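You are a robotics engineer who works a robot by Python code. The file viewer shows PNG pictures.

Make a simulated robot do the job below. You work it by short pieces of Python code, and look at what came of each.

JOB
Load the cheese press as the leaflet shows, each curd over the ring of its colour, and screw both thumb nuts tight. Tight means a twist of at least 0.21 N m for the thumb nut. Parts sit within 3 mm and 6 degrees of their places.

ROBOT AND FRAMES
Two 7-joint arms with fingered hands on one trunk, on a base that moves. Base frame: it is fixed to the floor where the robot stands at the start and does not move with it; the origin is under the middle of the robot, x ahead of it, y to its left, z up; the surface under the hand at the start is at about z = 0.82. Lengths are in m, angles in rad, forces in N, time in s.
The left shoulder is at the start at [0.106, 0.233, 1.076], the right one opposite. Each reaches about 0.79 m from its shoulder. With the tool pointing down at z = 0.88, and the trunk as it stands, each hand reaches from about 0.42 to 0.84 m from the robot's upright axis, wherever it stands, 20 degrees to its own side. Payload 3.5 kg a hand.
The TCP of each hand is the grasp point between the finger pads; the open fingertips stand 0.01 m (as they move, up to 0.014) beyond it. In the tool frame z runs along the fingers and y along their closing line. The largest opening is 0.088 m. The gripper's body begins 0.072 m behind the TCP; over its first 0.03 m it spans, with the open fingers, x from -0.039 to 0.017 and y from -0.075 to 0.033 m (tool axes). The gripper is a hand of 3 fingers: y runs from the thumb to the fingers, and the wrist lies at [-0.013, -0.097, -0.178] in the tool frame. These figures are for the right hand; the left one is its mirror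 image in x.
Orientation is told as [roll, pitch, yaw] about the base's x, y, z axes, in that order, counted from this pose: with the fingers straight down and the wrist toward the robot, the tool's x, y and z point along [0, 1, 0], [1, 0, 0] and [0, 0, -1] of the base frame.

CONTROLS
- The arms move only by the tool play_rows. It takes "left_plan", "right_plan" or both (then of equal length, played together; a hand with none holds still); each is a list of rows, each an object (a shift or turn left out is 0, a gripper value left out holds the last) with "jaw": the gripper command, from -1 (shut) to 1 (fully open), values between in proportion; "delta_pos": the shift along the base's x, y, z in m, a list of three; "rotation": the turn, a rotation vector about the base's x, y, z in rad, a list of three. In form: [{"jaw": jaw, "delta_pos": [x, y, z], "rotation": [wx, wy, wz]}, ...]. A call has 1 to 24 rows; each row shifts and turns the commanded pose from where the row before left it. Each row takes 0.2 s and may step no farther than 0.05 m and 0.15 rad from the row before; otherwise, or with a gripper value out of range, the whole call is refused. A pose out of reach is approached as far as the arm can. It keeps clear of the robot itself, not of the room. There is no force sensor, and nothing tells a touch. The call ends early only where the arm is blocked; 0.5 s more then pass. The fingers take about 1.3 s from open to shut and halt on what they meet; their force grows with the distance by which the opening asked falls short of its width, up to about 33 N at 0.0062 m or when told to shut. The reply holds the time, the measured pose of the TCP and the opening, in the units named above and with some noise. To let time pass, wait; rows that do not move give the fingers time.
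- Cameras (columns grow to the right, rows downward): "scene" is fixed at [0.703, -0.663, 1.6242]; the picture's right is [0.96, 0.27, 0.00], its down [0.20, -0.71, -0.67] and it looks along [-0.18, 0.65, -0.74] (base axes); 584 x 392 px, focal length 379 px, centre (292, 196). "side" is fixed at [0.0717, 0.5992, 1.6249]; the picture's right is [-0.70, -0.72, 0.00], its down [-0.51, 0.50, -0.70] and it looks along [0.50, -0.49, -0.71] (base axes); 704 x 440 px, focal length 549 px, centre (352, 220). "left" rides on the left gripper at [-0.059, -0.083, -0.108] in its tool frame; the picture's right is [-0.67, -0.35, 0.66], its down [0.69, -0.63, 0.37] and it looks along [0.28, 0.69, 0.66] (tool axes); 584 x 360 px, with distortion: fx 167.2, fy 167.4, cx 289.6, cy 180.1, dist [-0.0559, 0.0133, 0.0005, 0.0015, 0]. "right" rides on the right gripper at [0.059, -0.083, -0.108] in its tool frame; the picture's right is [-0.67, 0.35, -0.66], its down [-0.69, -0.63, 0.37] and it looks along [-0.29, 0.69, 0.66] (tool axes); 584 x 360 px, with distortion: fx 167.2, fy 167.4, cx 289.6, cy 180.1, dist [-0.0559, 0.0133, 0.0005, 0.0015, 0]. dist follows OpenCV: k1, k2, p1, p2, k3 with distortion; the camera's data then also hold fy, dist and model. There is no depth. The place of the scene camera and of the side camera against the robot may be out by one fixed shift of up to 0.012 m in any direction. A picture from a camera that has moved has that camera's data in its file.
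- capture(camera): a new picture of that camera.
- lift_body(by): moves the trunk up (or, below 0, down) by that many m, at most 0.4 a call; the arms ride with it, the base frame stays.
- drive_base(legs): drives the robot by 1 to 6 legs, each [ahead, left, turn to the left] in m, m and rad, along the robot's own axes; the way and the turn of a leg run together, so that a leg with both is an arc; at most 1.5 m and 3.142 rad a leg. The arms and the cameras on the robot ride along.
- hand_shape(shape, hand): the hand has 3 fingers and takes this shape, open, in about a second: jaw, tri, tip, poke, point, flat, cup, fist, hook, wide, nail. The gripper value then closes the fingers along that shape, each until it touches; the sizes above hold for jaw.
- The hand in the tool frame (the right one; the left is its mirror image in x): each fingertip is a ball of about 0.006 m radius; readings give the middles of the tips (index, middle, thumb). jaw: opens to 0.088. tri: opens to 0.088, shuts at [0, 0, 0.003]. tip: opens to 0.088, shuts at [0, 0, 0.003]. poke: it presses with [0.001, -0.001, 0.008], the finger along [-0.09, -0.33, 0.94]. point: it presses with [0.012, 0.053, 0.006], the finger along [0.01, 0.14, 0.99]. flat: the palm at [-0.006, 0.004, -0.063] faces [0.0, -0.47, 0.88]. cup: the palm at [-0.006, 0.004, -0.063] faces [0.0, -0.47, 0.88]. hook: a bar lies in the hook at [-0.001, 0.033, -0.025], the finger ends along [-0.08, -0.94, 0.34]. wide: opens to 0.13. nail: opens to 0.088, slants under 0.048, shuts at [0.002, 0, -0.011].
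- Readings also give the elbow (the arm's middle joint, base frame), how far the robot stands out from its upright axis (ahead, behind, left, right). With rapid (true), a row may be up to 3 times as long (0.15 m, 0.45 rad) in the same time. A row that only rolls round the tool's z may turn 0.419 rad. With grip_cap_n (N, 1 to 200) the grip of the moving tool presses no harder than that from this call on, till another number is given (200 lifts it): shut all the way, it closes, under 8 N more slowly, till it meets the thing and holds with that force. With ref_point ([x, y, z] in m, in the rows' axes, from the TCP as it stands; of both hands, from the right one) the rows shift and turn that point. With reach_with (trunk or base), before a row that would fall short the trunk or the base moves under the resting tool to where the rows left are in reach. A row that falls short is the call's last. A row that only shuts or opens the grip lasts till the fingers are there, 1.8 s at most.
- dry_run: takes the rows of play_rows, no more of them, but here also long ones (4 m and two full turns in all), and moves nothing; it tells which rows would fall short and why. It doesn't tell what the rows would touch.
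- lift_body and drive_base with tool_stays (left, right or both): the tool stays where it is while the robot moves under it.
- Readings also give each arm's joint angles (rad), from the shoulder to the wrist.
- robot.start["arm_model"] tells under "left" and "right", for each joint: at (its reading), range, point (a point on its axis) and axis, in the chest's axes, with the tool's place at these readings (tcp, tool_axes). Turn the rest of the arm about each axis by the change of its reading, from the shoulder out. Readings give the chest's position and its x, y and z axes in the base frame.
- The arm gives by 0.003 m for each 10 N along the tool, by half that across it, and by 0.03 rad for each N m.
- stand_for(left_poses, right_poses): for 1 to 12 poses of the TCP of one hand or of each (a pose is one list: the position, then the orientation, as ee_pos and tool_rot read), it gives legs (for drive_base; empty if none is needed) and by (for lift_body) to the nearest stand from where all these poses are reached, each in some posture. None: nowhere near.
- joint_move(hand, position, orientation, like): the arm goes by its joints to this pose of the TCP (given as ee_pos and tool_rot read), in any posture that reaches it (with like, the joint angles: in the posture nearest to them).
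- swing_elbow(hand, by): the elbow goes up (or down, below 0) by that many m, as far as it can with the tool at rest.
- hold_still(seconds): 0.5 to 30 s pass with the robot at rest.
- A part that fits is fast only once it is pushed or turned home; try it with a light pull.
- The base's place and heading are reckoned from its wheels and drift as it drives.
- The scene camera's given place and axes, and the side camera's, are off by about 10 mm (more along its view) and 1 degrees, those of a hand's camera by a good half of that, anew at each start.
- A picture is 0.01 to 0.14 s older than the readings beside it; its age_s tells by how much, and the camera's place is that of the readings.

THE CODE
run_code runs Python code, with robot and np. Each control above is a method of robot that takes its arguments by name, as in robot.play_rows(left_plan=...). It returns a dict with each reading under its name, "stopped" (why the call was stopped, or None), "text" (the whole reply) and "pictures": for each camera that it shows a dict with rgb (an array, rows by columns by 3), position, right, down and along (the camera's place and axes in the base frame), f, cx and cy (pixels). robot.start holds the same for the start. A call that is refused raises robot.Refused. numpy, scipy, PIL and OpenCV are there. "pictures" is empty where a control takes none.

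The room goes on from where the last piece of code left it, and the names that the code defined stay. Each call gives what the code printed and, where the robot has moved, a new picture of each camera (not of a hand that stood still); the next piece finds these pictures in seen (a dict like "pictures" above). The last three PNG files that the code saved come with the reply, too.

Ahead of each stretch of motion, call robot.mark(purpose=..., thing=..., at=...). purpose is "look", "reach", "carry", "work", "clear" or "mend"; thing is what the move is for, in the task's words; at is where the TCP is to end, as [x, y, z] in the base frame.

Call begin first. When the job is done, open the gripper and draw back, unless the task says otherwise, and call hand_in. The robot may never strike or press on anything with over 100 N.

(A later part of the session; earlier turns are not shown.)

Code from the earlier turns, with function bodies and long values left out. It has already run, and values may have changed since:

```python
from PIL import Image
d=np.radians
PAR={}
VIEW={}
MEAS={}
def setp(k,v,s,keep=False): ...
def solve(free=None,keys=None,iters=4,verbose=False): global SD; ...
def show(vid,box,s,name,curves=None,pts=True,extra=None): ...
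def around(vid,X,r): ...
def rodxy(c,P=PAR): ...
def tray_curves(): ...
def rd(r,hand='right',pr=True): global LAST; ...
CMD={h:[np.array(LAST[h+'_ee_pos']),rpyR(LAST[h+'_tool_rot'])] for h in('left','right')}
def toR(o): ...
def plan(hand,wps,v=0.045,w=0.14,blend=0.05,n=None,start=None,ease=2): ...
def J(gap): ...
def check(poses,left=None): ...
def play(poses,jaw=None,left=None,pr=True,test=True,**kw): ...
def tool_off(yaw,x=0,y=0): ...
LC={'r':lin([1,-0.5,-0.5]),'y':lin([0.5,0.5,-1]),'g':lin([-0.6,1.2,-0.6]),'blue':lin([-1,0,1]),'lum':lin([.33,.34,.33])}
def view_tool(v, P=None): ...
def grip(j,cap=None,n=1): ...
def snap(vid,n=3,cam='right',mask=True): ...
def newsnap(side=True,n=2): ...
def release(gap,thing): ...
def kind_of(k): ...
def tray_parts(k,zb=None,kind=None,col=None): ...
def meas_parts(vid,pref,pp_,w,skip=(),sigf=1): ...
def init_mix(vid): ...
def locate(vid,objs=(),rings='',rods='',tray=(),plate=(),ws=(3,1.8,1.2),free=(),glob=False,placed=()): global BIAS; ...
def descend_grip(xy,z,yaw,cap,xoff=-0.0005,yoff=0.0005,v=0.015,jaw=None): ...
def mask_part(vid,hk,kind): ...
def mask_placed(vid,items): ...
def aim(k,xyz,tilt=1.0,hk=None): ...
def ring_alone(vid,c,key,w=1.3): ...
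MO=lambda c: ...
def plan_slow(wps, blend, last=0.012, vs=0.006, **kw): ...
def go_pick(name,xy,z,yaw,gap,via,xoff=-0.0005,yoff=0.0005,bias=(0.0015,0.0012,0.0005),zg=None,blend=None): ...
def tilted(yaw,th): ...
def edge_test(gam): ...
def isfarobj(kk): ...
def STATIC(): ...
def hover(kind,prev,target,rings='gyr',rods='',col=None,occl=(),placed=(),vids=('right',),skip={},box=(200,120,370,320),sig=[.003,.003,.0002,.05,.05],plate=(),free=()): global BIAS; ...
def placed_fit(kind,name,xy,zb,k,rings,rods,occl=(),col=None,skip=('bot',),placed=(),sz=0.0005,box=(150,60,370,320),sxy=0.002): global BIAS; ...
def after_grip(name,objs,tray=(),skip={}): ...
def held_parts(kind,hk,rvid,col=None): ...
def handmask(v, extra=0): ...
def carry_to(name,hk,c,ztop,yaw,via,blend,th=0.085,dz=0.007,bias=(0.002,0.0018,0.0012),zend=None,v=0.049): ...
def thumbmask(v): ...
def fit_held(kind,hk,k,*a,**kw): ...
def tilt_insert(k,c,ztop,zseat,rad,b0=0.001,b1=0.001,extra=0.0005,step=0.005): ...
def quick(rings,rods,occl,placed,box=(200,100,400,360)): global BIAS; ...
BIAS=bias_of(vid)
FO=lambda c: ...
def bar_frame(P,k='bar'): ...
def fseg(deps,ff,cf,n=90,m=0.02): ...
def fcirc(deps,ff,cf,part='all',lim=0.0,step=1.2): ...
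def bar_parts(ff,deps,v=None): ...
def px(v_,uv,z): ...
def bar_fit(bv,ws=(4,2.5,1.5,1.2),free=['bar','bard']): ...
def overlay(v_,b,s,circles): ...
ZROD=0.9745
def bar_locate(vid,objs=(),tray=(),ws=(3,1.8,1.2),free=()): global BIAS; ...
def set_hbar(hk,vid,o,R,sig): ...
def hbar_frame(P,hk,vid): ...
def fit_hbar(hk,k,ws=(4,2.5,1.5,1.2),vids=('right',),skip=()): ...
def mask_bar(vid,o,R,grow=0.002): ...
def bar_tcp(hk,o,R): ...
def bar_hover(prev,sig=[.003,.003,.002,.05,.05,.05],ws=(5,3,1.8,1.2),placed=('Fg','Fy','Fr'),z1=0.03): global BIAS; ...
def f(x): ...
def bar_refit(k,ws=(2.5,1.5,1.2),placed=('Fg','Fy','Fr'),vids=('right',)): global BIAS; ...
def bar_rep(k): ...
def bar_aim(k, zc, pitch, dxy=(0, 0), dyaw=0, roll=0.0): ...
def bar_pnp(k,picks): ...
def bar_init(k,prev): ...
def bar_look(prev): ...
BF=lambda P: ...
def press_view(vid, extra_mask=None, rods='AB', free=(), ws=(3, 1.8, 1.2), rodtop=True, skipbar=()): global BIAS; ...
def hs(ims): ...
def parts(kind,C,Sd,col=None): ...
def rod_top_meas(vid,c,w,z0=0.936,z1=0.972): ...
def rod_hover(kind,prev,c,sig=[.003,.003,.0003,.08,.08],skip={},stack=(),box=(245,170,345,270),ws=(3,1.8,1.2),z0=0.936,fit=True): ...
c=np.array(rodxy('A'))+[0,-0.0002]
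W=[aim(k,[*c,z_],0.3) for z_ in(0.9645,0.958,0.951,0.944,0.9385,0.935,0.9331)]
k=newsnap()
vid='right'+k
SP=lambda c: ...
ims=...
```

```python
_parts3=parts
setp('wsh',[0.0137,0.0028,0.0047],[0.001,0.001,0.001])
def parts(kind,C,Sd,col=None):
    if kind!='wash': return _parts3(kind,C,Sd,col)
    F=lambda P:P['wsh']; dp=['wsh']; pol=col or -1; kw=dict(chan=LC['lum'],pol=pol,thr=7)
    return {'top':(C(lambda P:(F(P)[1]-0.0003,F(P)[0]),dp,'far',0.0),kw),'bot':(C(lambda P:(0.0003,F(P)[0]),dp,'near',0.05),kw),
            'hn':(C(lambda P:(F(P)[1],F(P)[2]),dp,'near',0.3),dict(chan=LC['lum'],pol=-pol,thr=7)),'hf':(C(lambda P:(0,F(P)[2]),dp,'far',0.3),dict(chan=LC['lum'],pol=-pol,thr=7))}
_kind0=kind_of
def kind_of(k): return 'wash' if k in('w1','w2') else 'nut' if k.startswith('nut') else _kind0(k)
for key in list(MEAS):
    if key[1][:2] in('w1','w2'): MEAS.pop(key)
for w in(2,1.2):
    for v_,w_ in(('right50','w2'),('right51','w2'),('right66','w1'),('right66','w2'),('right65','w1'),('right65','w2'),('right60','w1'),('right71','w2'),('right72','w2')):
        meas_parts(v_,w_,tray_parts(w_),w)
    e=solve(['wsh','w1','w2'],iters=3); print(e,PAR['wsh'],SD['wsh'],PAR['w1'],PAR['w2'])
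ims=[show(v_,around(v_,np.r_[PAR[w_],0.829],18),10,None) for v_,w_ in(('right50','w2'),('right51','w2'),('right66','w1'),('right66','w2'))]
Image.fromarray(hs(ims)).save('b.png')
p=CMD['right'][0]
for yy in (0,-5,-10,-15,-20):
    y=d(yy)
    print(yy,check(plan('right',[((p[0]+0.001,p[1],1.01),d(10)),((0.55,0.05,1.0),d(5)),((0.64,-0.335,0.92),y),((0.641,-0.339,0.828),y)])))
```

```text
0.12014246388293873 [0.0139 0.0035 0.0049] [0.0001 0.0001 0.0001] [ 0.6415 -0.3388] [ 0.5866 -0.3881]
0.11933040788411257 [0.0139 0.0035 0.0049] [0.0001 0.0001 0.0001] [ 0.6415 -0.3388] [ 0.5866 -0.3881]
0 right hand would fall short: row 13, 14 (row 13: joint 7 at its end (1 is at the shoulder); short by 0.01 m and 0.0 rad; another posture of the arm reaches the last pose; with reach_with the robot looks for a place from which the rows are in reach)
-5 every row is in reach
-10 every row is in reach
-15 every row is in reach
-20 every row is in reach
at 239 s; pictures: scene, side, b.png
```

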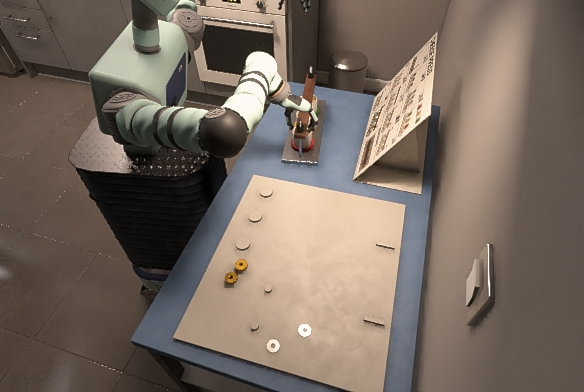

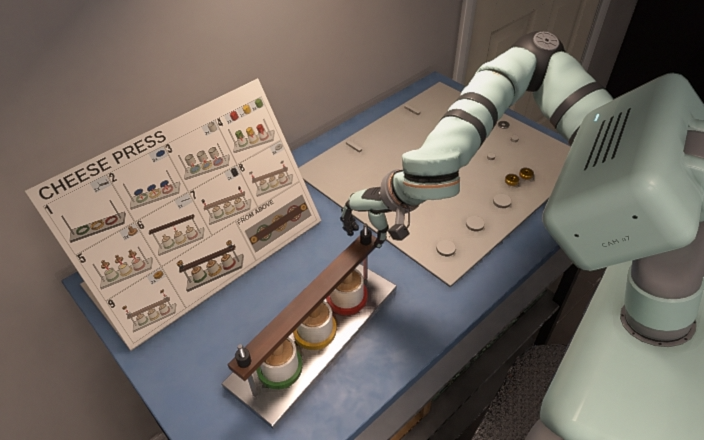

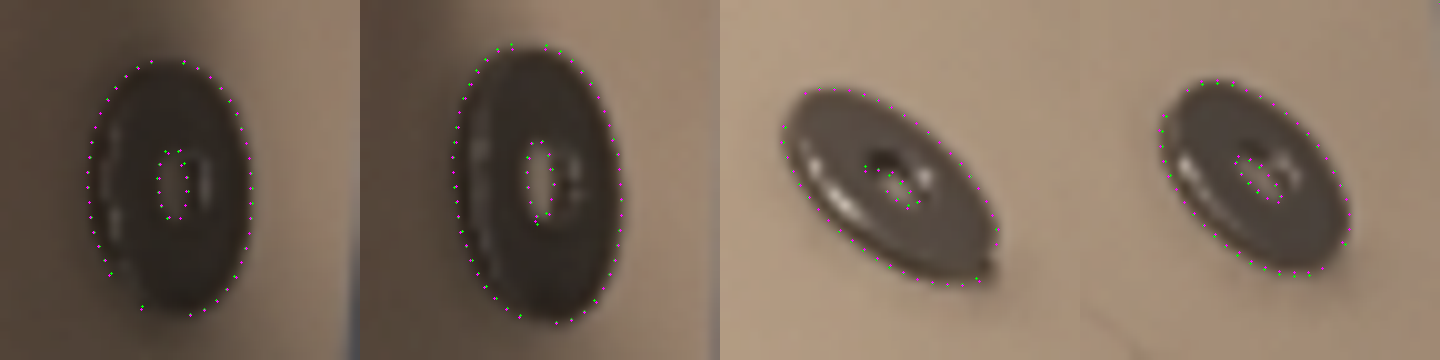

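```python
y=d(-12); p=CMD['right'][0]
robot.mark(purpose='reach',thing='washer',at=[0.6415,-0.3388,0.828])
Hh=np.r_[PAR['w1']-tool_off(y,0.002,0.001),0.885]-[0.001,0.0015,0.001]
a=plan('right',[((p[0]+0.001,p[1],1.012),d(10)),((0.55,0.05,1.0),d(5)),(Hh+[-0.003,0.008,0.04],y),(Hh,y)],blend=[0.02,0.06,0.035],ease=3)
r=play(a)
r=rd(robot.hand_shape(shape='nail',hand='right')); print(r['text'][:1500])
a=plan('right',[(Hh-[0,0,0.038],y)],v=0.008,ease=1)
r=play(a,J(0.038))
k=newsnap(); vid='right'+k; init_mix(vid); print(k)
show(vid,(200,120,400,300),5.5,'a.png',curves=[c for c,_ in tray_parts('w1').values()])
```

```text
t 243.3 stop None pos [ 0.6396 -0.3401  0.8852] rot [ 0.002  0.004 -0.213] gap 0.037 
   tips [[0.0051, 0.0252, 0.004], [-0.009, 0.0257, 0.0029], [0.0008, -0.026, 0.0034]] q [1.377, 1.806, -1.443, 1.45, -1.759, 0.794, -2.857]
   err mm [0.5349 1.9708 1.2   ] rot [ 0.0028  0.0035 -0.0036]
t 244.2 stop None pos [ 0.6396 -0.34    0.8853] rot [ 0.002  0.004 -0.213] gap 0.0809 
   tips [[-0.0002, 0.0467, 0.0034], [-0.0074, -0.0032, -0.0364], [-0.0004, -0.0495, 0.0005]] q [1.377, 1.806, -1.443, 1.45, -1.759, 0.794, -2.857]
time_s: 244.2
left_ee_pos: [0.3286, 0.7001, 1.0406]
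left_tool_rot: [-0.002, -0.001, -0.002]
left_finger_gap: 0.0877
left_shape: jaw
left_fingertips: [[-0.0052, 0.0492, 0.0018], [0.0092, 0.0496, 0.0022], [-0.0004, -0.0502, 0.0011]]
left_joint angles: [1.372, 2.288, -1.089, 1.909, 2.456, -1.1, 0.12]
left_elbow: [-0.0522, 0.6443, 1.2059]
right_ee_pos: [0.6396, -0.34, 0.8853]
right_tool_rot: [0.002, 0.004, -0.213]
right_finger_gap: 0.0809
right_shape: nail
right_fingertips: [[-0.0002, 0.0467, 0.0034], [-0.0074, -0.0032, -0.0364], [-0.0004, -0.0495, 0.0005]]
right_joint angles: [1.377, 1.806, -1.443, 1.45, -1.759, 0.794, -2.857]
right_elbow: [0.26, -0.3363, 1.1389]
trunk travel left (down, up): [-0.15, 0.305]
robot x, y, heading: [-0.0021, 0.144, 0.184]
stands out: [0.594, 0.258, 0.58, 0.629]
chest position: [0.0453, 0.1563, 1.0677]
chest axes: [[0.9538, 0.1764, -0.2432], [-0.1818, 0.9833, 0.0002], [0.2392, 0.044, 0.97]]
t 246.3 stop None pos [ 0.6393 -0.3407  0.8476] rot [ 0.004  0.004 -0.213] gap 0.0387 
   tips [[0.0007, 0.0228, -0.011], [-0.0077, -0.0028, -0.0407], [0.0004, -0.0252, -0.0121]] q [1.396, 1.768, -1.573, 1.442, -1.751, 0.665, -2.772]
   err mm [0.2349 1.3708 1.6   ] rot [ 0.0047  0.0031 -0.0036]
93
at 246 s; pictures: scene, right, side, a.png
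```

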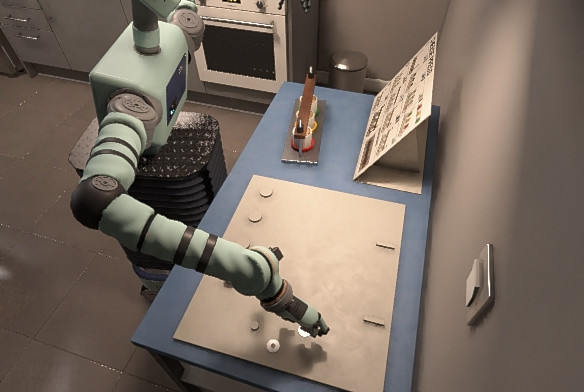

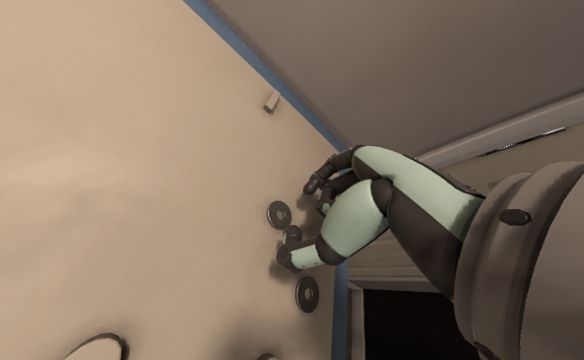

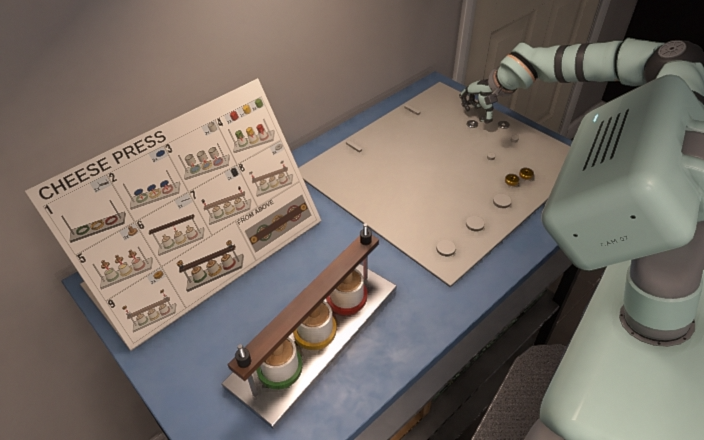

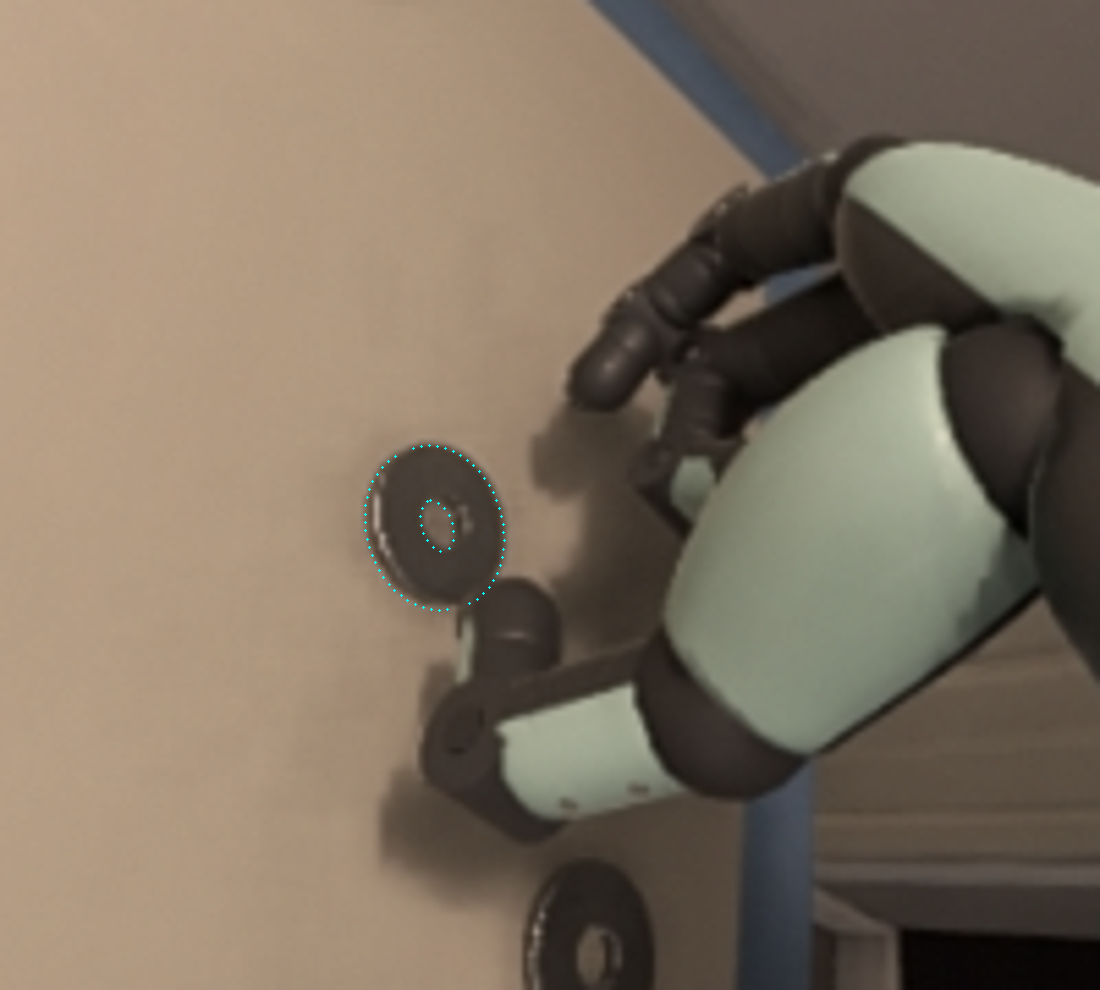

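```python
locate(vid,['w1','w2'],tray=list(tray_curves()),free=['w1','w2']); print(PAR['w1'],PAR['w2'])
T,Rt=view_tool(vid); tips=np.array(LAST['right_fingertips']); Xt=T+tips@Rt.T; print(Xt)
show(vid,(250,160,350,280),9,'a.png',extra=Xt)
a=show('side'+k,around('side'+k,np.r_[PAR['w1'],0.845],25),12,None,extra=Xt); b=show('scene'+k,around('scene'+k,np.r_[PAR['w1'],0.845],25),12,None,extra=Xt)
Image.fromarray(hs([a,b])).save('b.png')
```

```text
right93 0.102 tcp [ 0.6394 -0.3397  0.8477] bias [ 0.0004  0.0024  0.0017  0.0046  0.0027 -0.0031]
[ 0.6415 -0.3388] [ 0.5866 -0.3881]
[[ 0.6619 -0.3438  0.8586]
 [ 0.6352 -0.3468  0.8884]
 [ 0.6149 -0.334   0.8599]]
at 246 s; pictures: a.png, b.png
```

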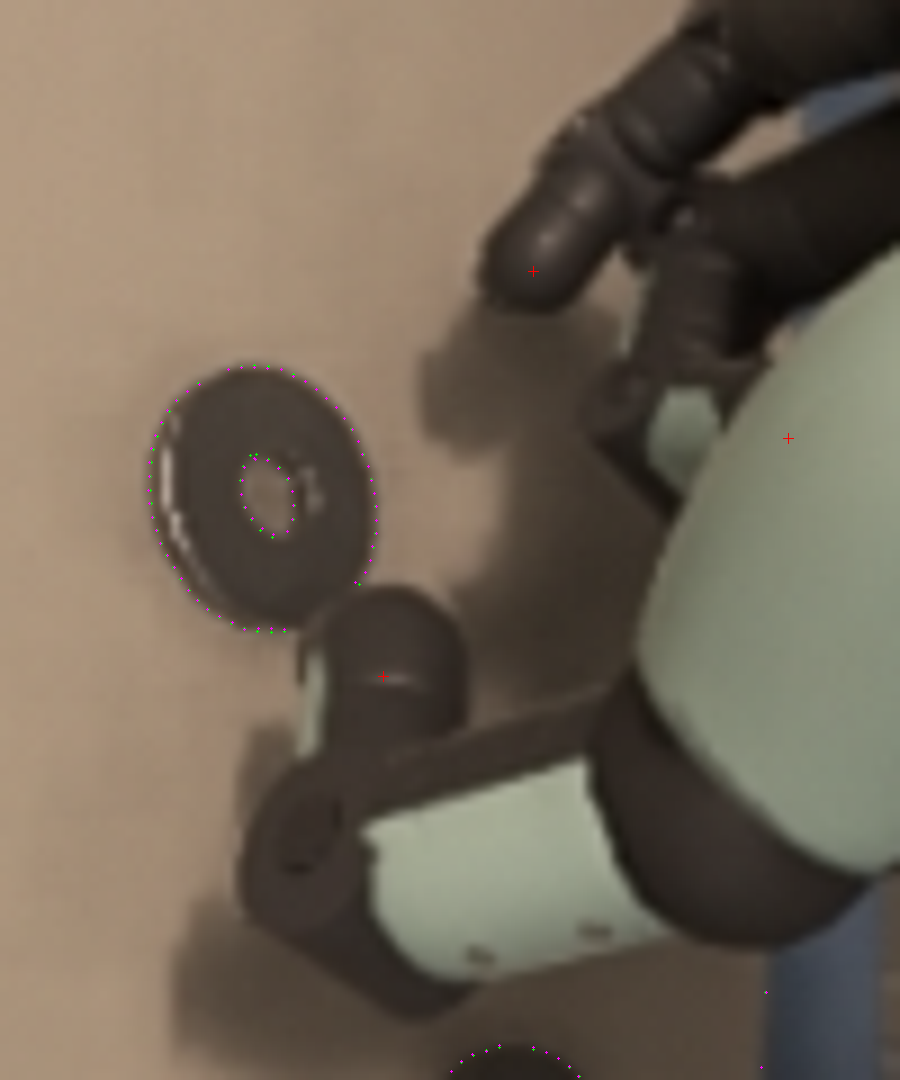

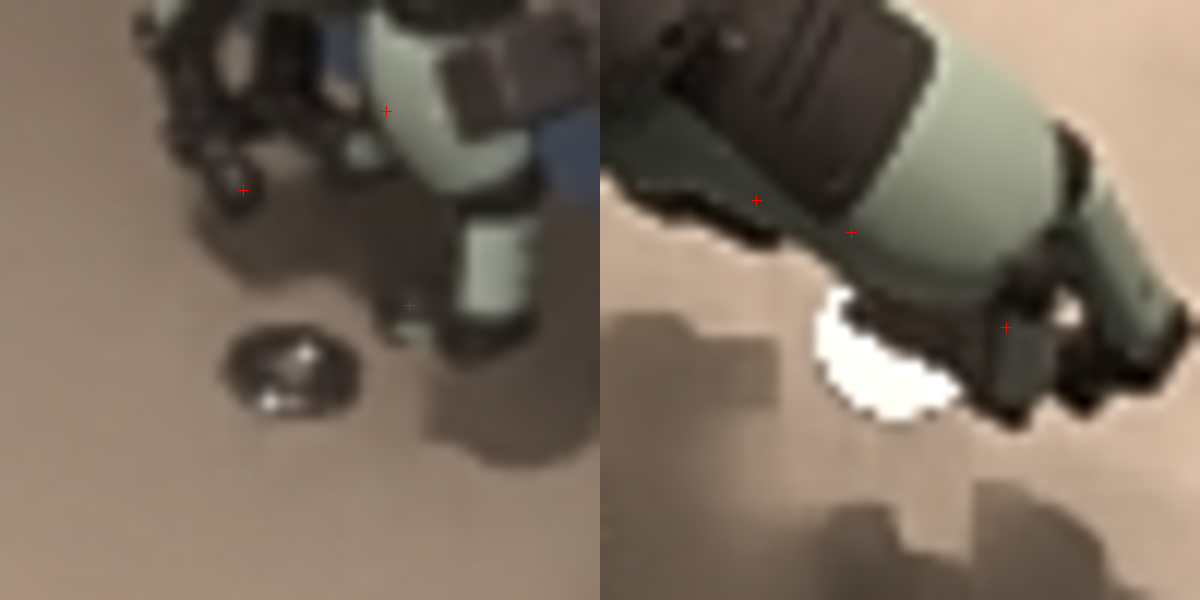

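```python
Tt=np.r_[PAR['w1']-tool_off(y,0.0008,-0.0005),0.8238]-BIAS[:3]
r=play(plan('right',[(Tt,y)],v=0.009,ease=1))
k=newsnap(); vid='right'+k; init_mix(vid); print(k)
locate(vid,['w1','w2'],tray=list(tray_curves()))
T,Rt=view_tool(vid); tips=np.array(LAST['right_fingertips']); Xt=T+tips@Rt.T; print(Xt,'washer in tool',Rt.T@(np.r_[PAR['w1'],0.8267]-T))
show(vid,(250,160,350,280),9,'a.png',extra=Xt)
a=show('side'+k,around('side'+k,np.r_[PAR['w1'],0.835],25),12,None,extra=Xt); b=show('scene'+k,around('scene'+k,np.r_[PAR['w1'],0.835],25),12,None,extra=Xt)
Image.fromarray(hs([a,b])).save('b.png')
```

```text
t 247.4 stop None pos [ 0.6401 -0.3405  0.8239] rot [ 0.004  0.004 -0.213] gap 0.0391 
   tips [[0.0009, 0.0247, -0.0111], [-0.0077, -0.0028, -0.0407], [0.0002, -0.0257, -0.0125]] q [1.353, 1.731, -1.581, 1.417, -1.756, 0.604, -2.726]
   err mm [-1.3412  1.6227  1.8098] rot [ 0.0047  0.0031 -0.0036]
94
right94 0.073 tcp [ 0.641  -0.34    0.8245] bias [-0.0004  0.0021  0.0024  0.0057  0.0023 -0.0029]
[[ 0.6654 -0.3444  0.8355]
 [ 0.6368 -0.3472  0.8652]
 [ 0.616  -0.3345  0.8371]] washer in tool [ 0.0013  0.0002 -0.0022]
at 247 s; pictures: scene, right, side, a.png, b.png
```

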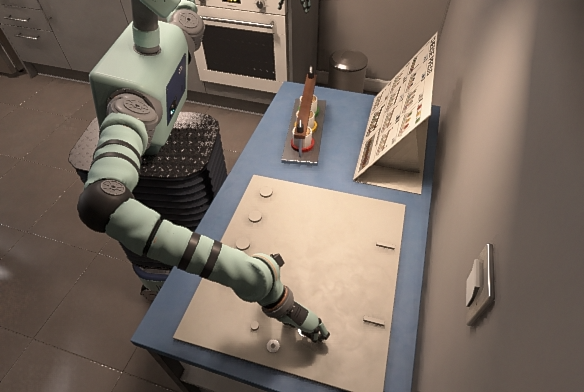

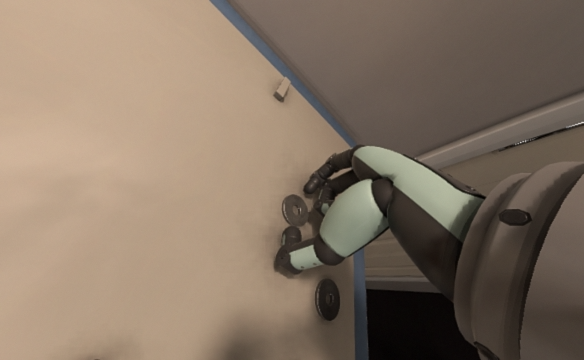

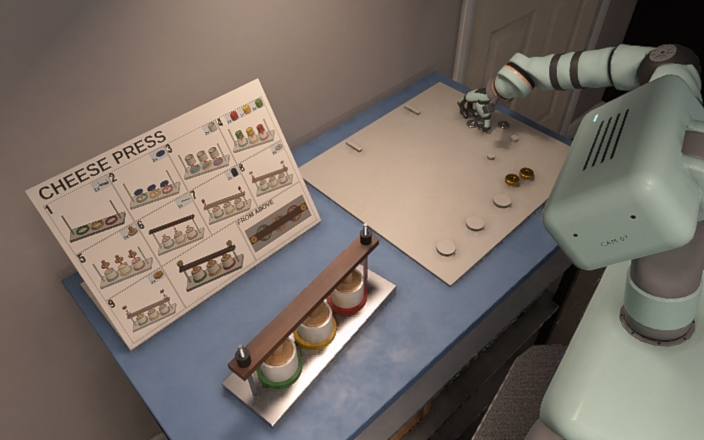

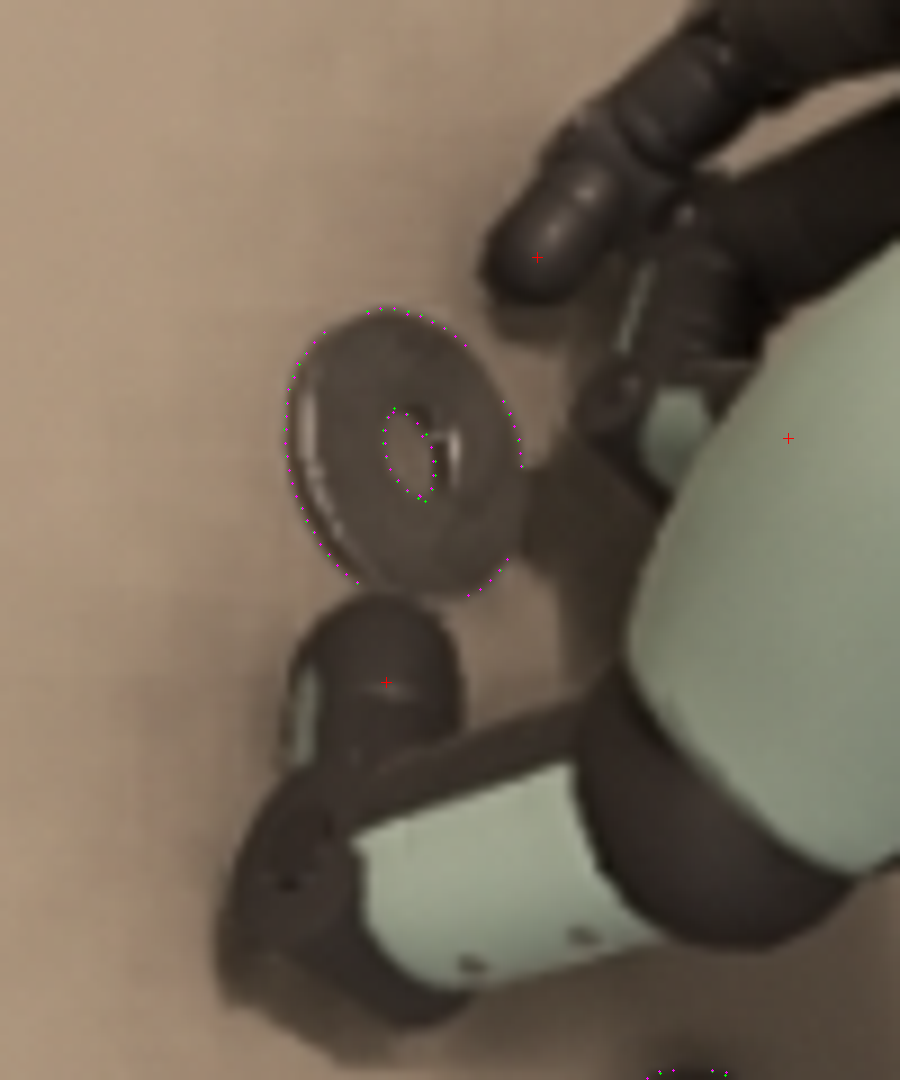

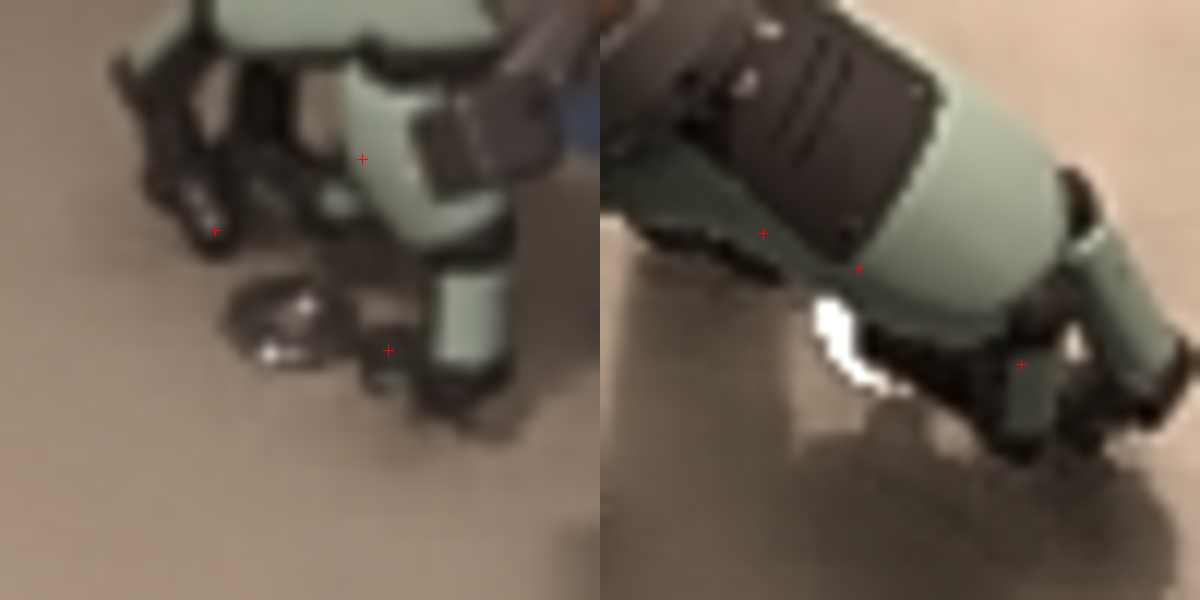

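```python
p=CMD['right'][0]; dv=np.r_[tool_off(y,0.0005,0.0005),-0.0047]
r=play([(p+dv*0.6,toR(y)),(p+dv,toR(y))],test=False)
r=grip(-1,5)
k=newsnap(); vid='right'+k; init_mix(vid); print(k)
locate(vid,['w2'],tray=list(tray_curves()))
T,Rt=view_tool(vid); tips=np.array(LAST['right_fingertips']); Xt=T+tips@Rt.T; print(Xt)
show(vid,(250,160,350,280),9,'a.png',extra=Xt,curves=[c for c,_ in tray_parts('w1').values()])
a=show('side'+k,around('side'+k,np.r_[PAR['w1'],0.835],25),12,None,extra=Xt); b=show('scene'+k,around('scene'+k,np.r_[PAR['w1'],0.835],25),12,None,extra=Xt)
Image.fromarray(hs([a,b])).save('b.png')
```

```text
t 248.3 stop None pos [ 0.6405 -0.3388  0.8226] rot [ 0.004 -0.002 -0.214] gap 0.0391 
   tips [[0.0009, 0.0247, -0.0111], [-0.0077, -0.0028, -0.0407], [0.0002, -0.0257, -0.0125]] q [1.346, 1.726, -1.581, 1.417, -1.766, 0.588, -2.709]
   err mm [-1.5343  2.9376  5.2098] rot [ 0.0035 -0.0028 -0.0046]
t 249.0 stop None pos [ 0.6408 -0.3385  0.8228] rot [ 0.004 -0.004 -0.214] gap 0.0303 
   tips [[0.0011, 0.0185, -0.0114], [-0.0077, -0.0028, -0.0407], [0.0003, -0.0219, -0.0115]] q [1.346, 1.728, -1.581, 1.417, -1.768, 0.588, -2.705]
95
right95 0.077 tcp [ 0.6419 -0.339   0.8229] bias [-0.0001  0.0027  0.0055  0.003  -0.0067 -0.0032]
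[[ 0.6602 -0.3419  0.8344]
 [ 0.6373 -0.3461  0.8635]
 [ 0.6205 -0.3341  0.8343]]
at 249 s; pictures: scene, right, side, a.png, b.png
```

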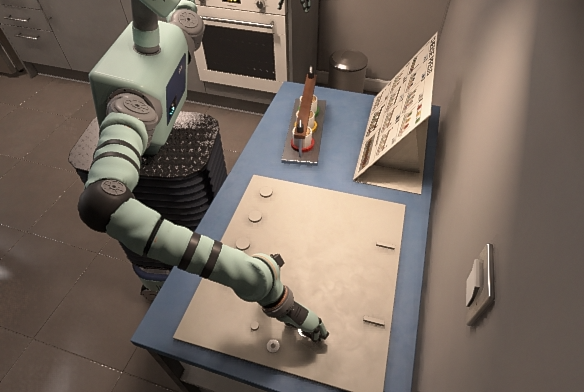

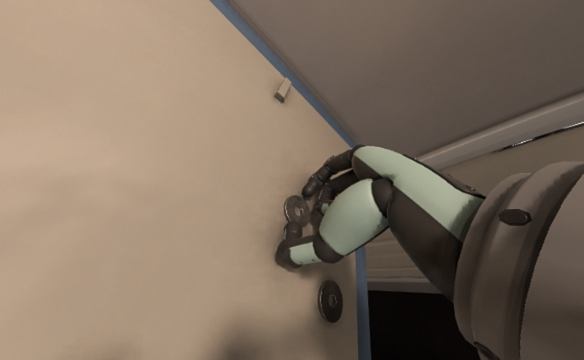

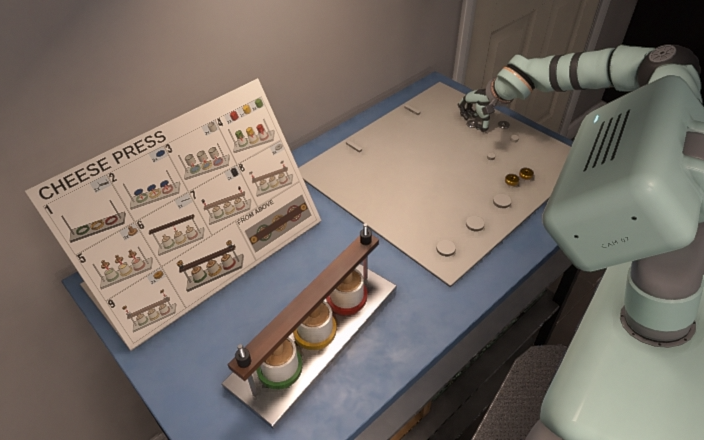

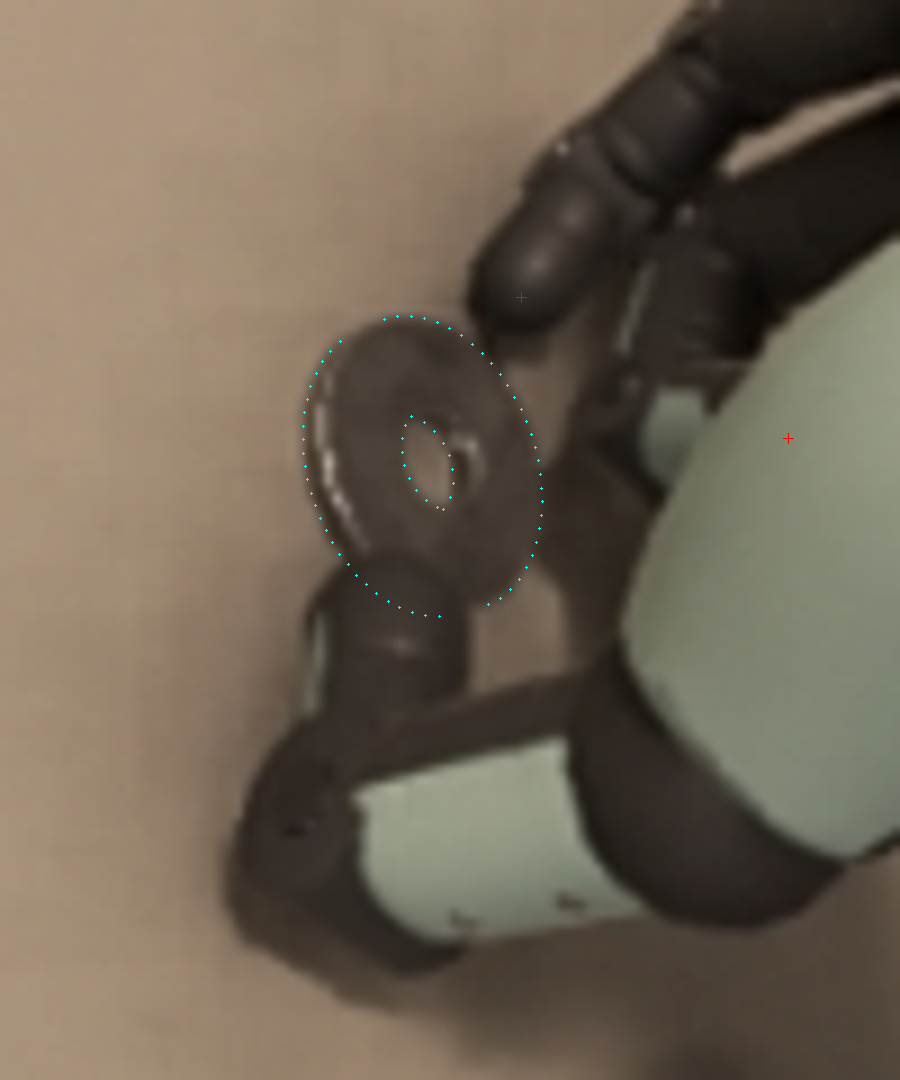

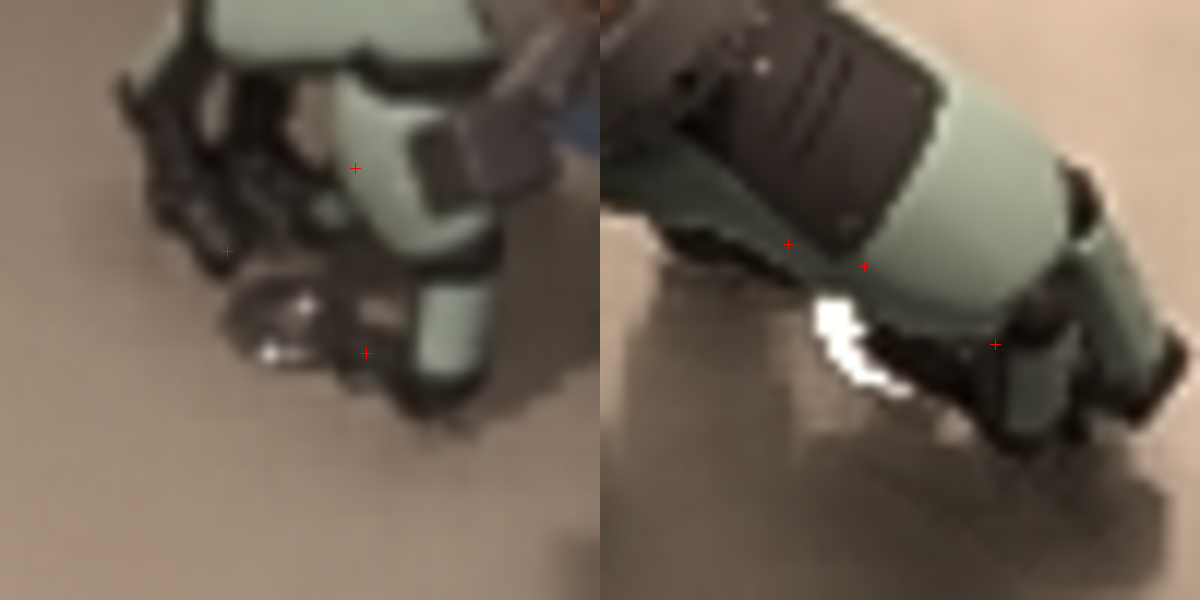

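```python
p=CMD['right'][0]
robot.mark(purpose='carry',thing='washer',at=[0.459,0.450,0.955])
r=play([(p+[0,0,0.0022],toR(y)),(p+[0,0,0.0024],toR(y))],-1,test=False)
k=newsnap(); vid='right'+k; init_mix(vid); print(k)
locate(vid,['w2'],tray=list(tray_curves()))
T,Rt=view_tool(vid); tips=np.array(LAST['right_fingertips']); Xt=T+tips@Rt.T; print(Xt)
show(vid,(250,160,350,280),9,'a.png',extra=Xt,curves=[c for c,_ in tray_parts('w1').values()])
a=show('side'+k,around('side'+k,np.r_[PAR['w1'],0.835],25),12,None,extra=Xt); b=show('scene'+k,around('scene'+k,np.r_[PAR['w1'],0.835],25),12,None,extra=Xt)
Image.fromarray(hs([a,b])).save('b.png')
```

```text
t 249.9 stop None pos [ 0.6405 -0.3387  0.8228] rot [ 0.004  0.    -0.214] gap 0.0236 
   tips [[0.0018, 0.0167, -0.0113], [-0.008, -0.0039, -0.0425], [0.0012, -0.0186, -0.0121]] q [1.347, 1.728, -1.581, 1.417, -1.766, 0.592, -2.71]
   err mm [-1.5343  3.0376  3.0098] rot [ 0.0039 -0.0008 -0.0046]
96
right96 0.104 tcp [ 0.6412 -0.339   0.8231] bias [-0.0008  0.0027  0.0033  0.0036 -0.0026 -0.003 ]
[[ 0.6579 -0.3408  0.8344]
 [ 0.6356 -0.3462  0.8655]
 [ 0.6233 -0.334   0.8351]]
at 250 s; pictures: scene, right, side, a.png, b.png
```

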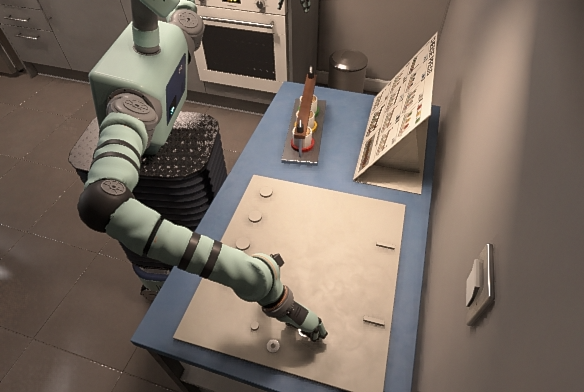

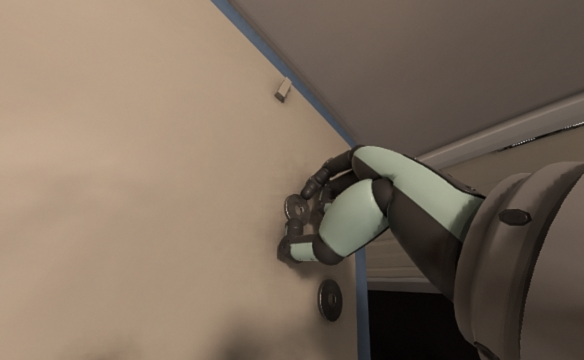

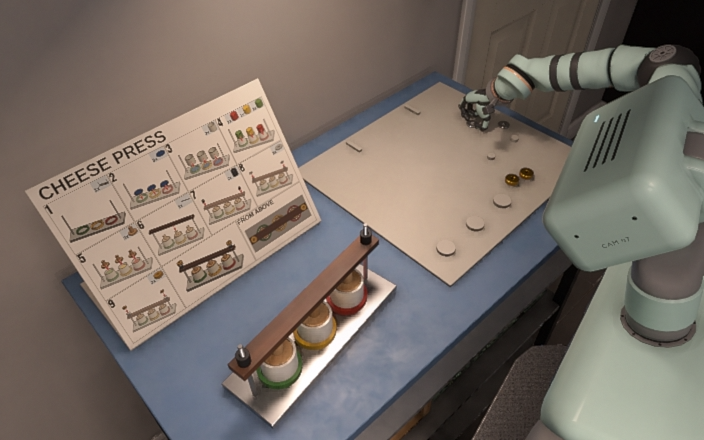

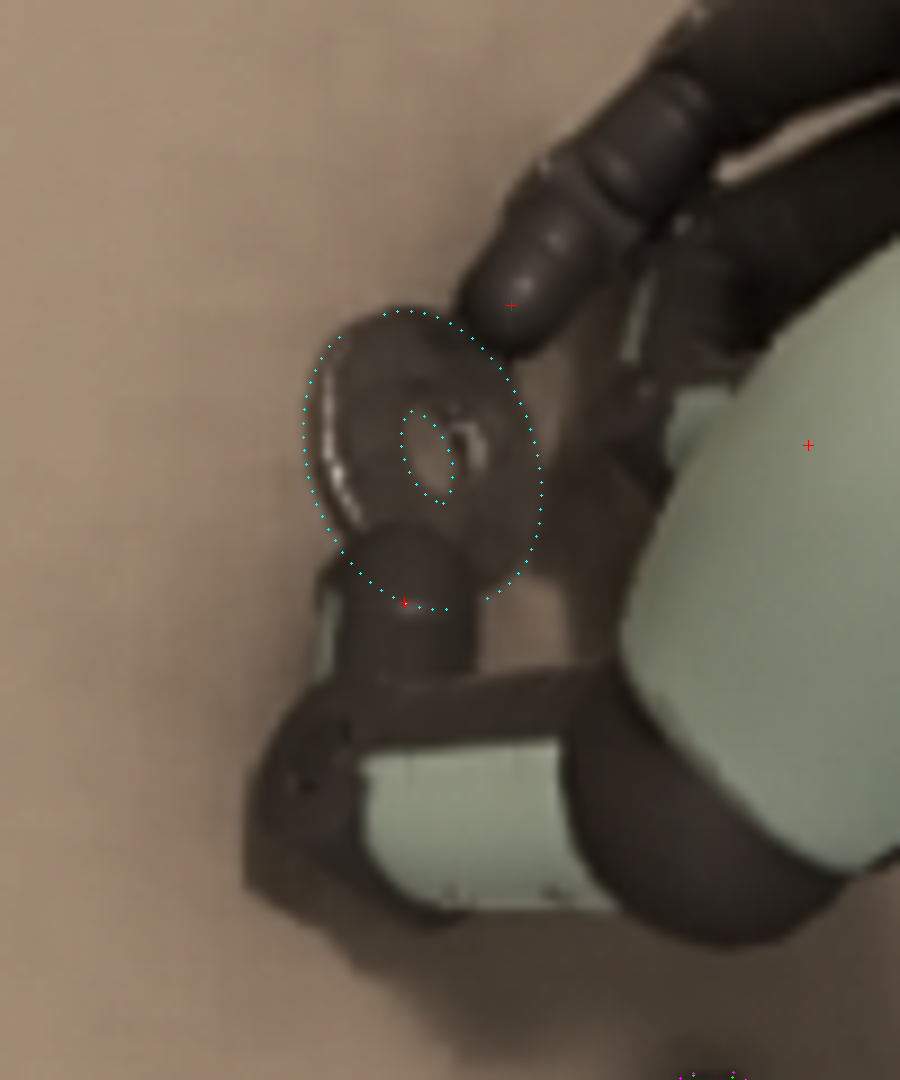

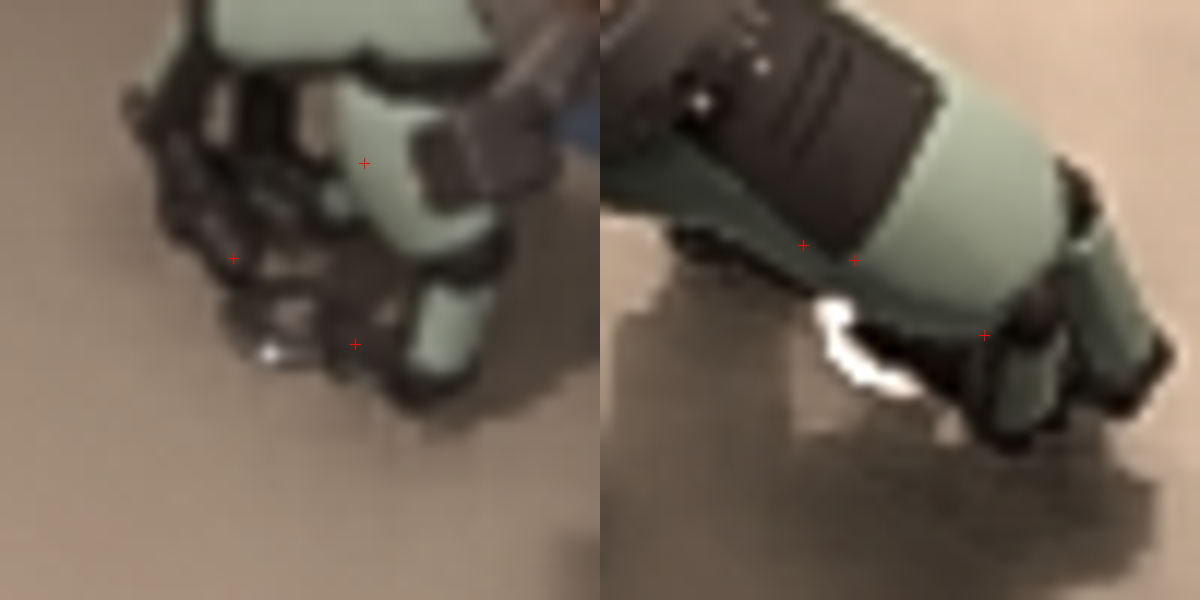

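```python
p=CMD['right'][0]
r=play([(p+[0,0,z_],toR(y)) for z_ in(0.004,0.011,0.019)],test=False)
kg=k
k=newsnap(); vid='right'+k; init_mix(vid); print(k)
T,Rt=view_tool('right'+kg); zup=Rt.T@[0,0,1.]
hk='h'+k; setp(hk,np.r_[Rt.T@(np.r_[PAR['w1']+[0.0007,0],0.8267]-T),zup[1],-zup[0]],[.003,.003,.001,.2,.2]); print(PAR[hk])
show(vid,(250,160,350,280),9,'a.png',curves=[c for c,_ in held_parts('wash',hk,vid).values()])
a=show('side'+k,around('side'+k,np.r_[PAR['w1'],0.845],25),12,None); b=show('scene'+k,around('scene'+k,np.r_[PAR['w1'],0.845],25),12,None)
Image.fromarray(hs([a,b])).save('b.png')
```

```text
t 251.0 stop None pos [ 0.6407 -0.3386  0.8398] rot [ 0.004 -0.001 -0.212] gap 0.0209 
   tips [[0.0028, 0.0158, -0.01], [-0.0078, -0.0029, -0.0456], [0.001, -0.0177, -0.0111]] q [1.374, 1.756, -1.564, 1.44, -1.768, 0.646, -2.742]
   err mm [-1.3343  3.1376  1.0098] rot [ 0.0037 -0.0018 -0.0026]
97
[ 0.0004  0.0009 -0.0036  0.0018 -0.004 ]
at 251 s; pictures: scene, right, side, a.png, b.png
```

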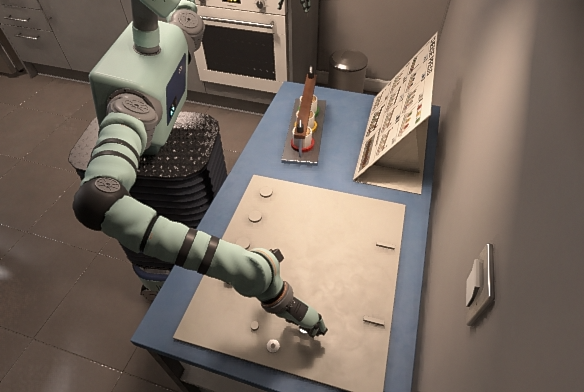

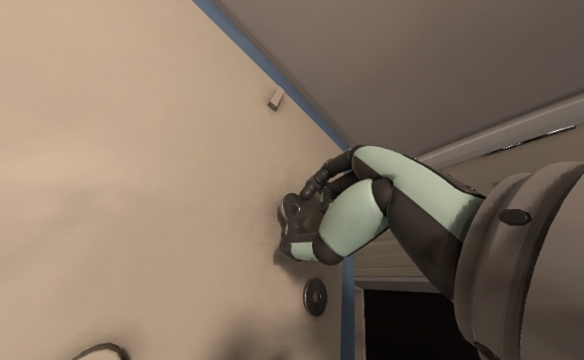

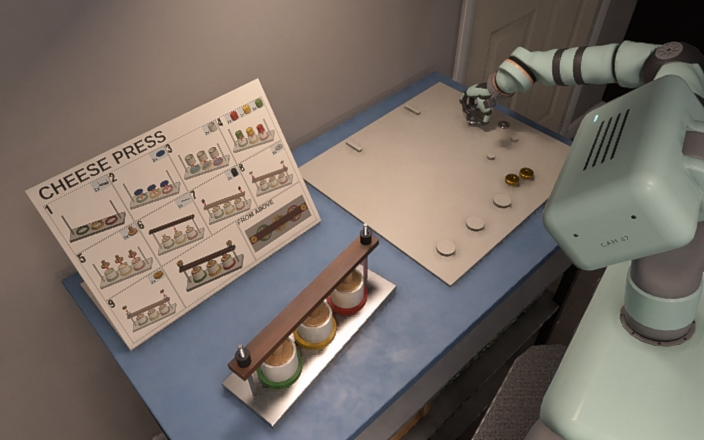

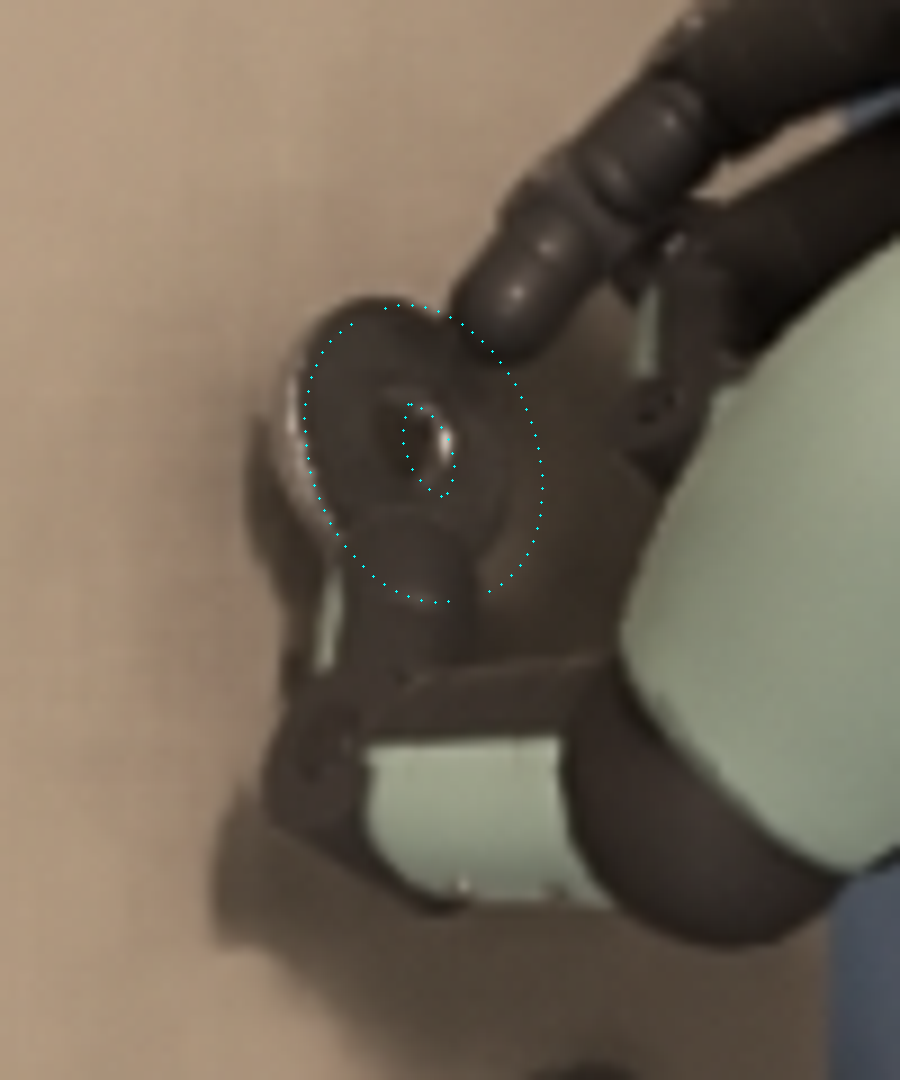

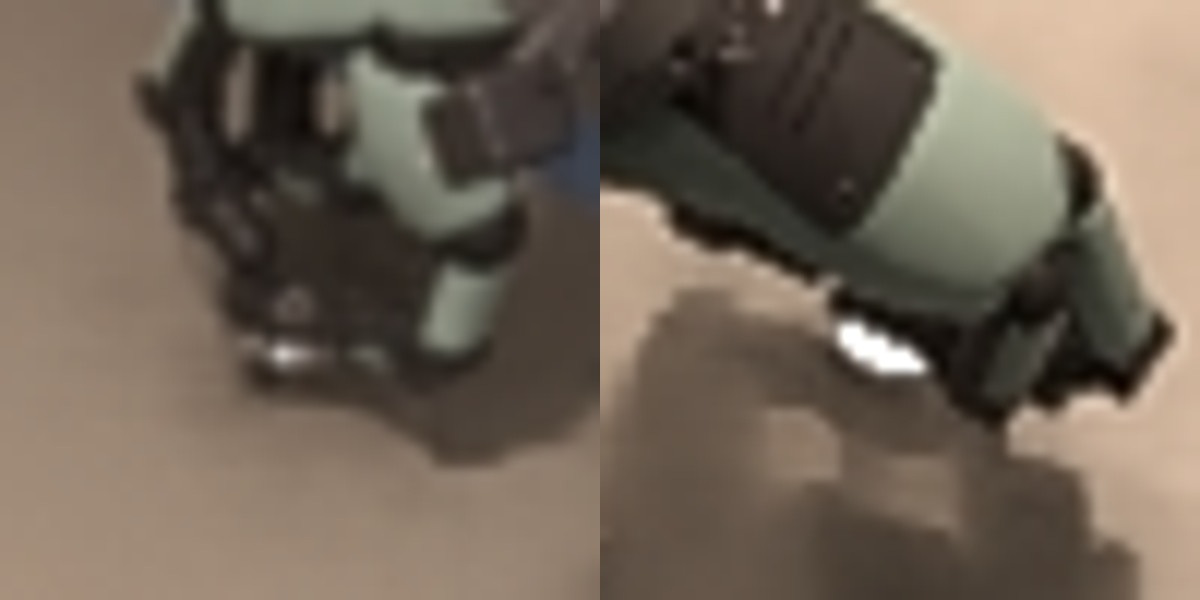

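```python
def enh(vid,box,s,curves=None,gam=0.55,lo=None,hi=None,pts=False,extra=None):
    v=VIEW[vid]; keep=v['rgb']; c=keep[box[1]:box[3],box[0]:box[2]].astype(float)
    lo=np.percentile(c,0.5) if lo is None else lo; hi=np.percentile(c,90) if hi is None else hi
    v['rgb']=(np.clip((keep.astype(float)-lo)/(hi-lo),0,1)**gam*255).astype(np.uint8)
    im=show(vid,box,s,None,curves=curves,pts=pts,extra=extra); v['rgb']=keep; return im
snap('rightx',6); VIEW[vid]['rgb']=VIEW['rightx']['rgb']; VIEW[vid]['img']=VIEW['rightx']['img']
a=enh(vid,(270,180,325,240),12,gam=0.7,hi=130); b=enh('right96',(270,180,325,240),12,gam=0.7,hi=130)
Image.fromarray(hs([a,b])).save('a.png')
```

```text
at 251 s; pictures: a.png
```

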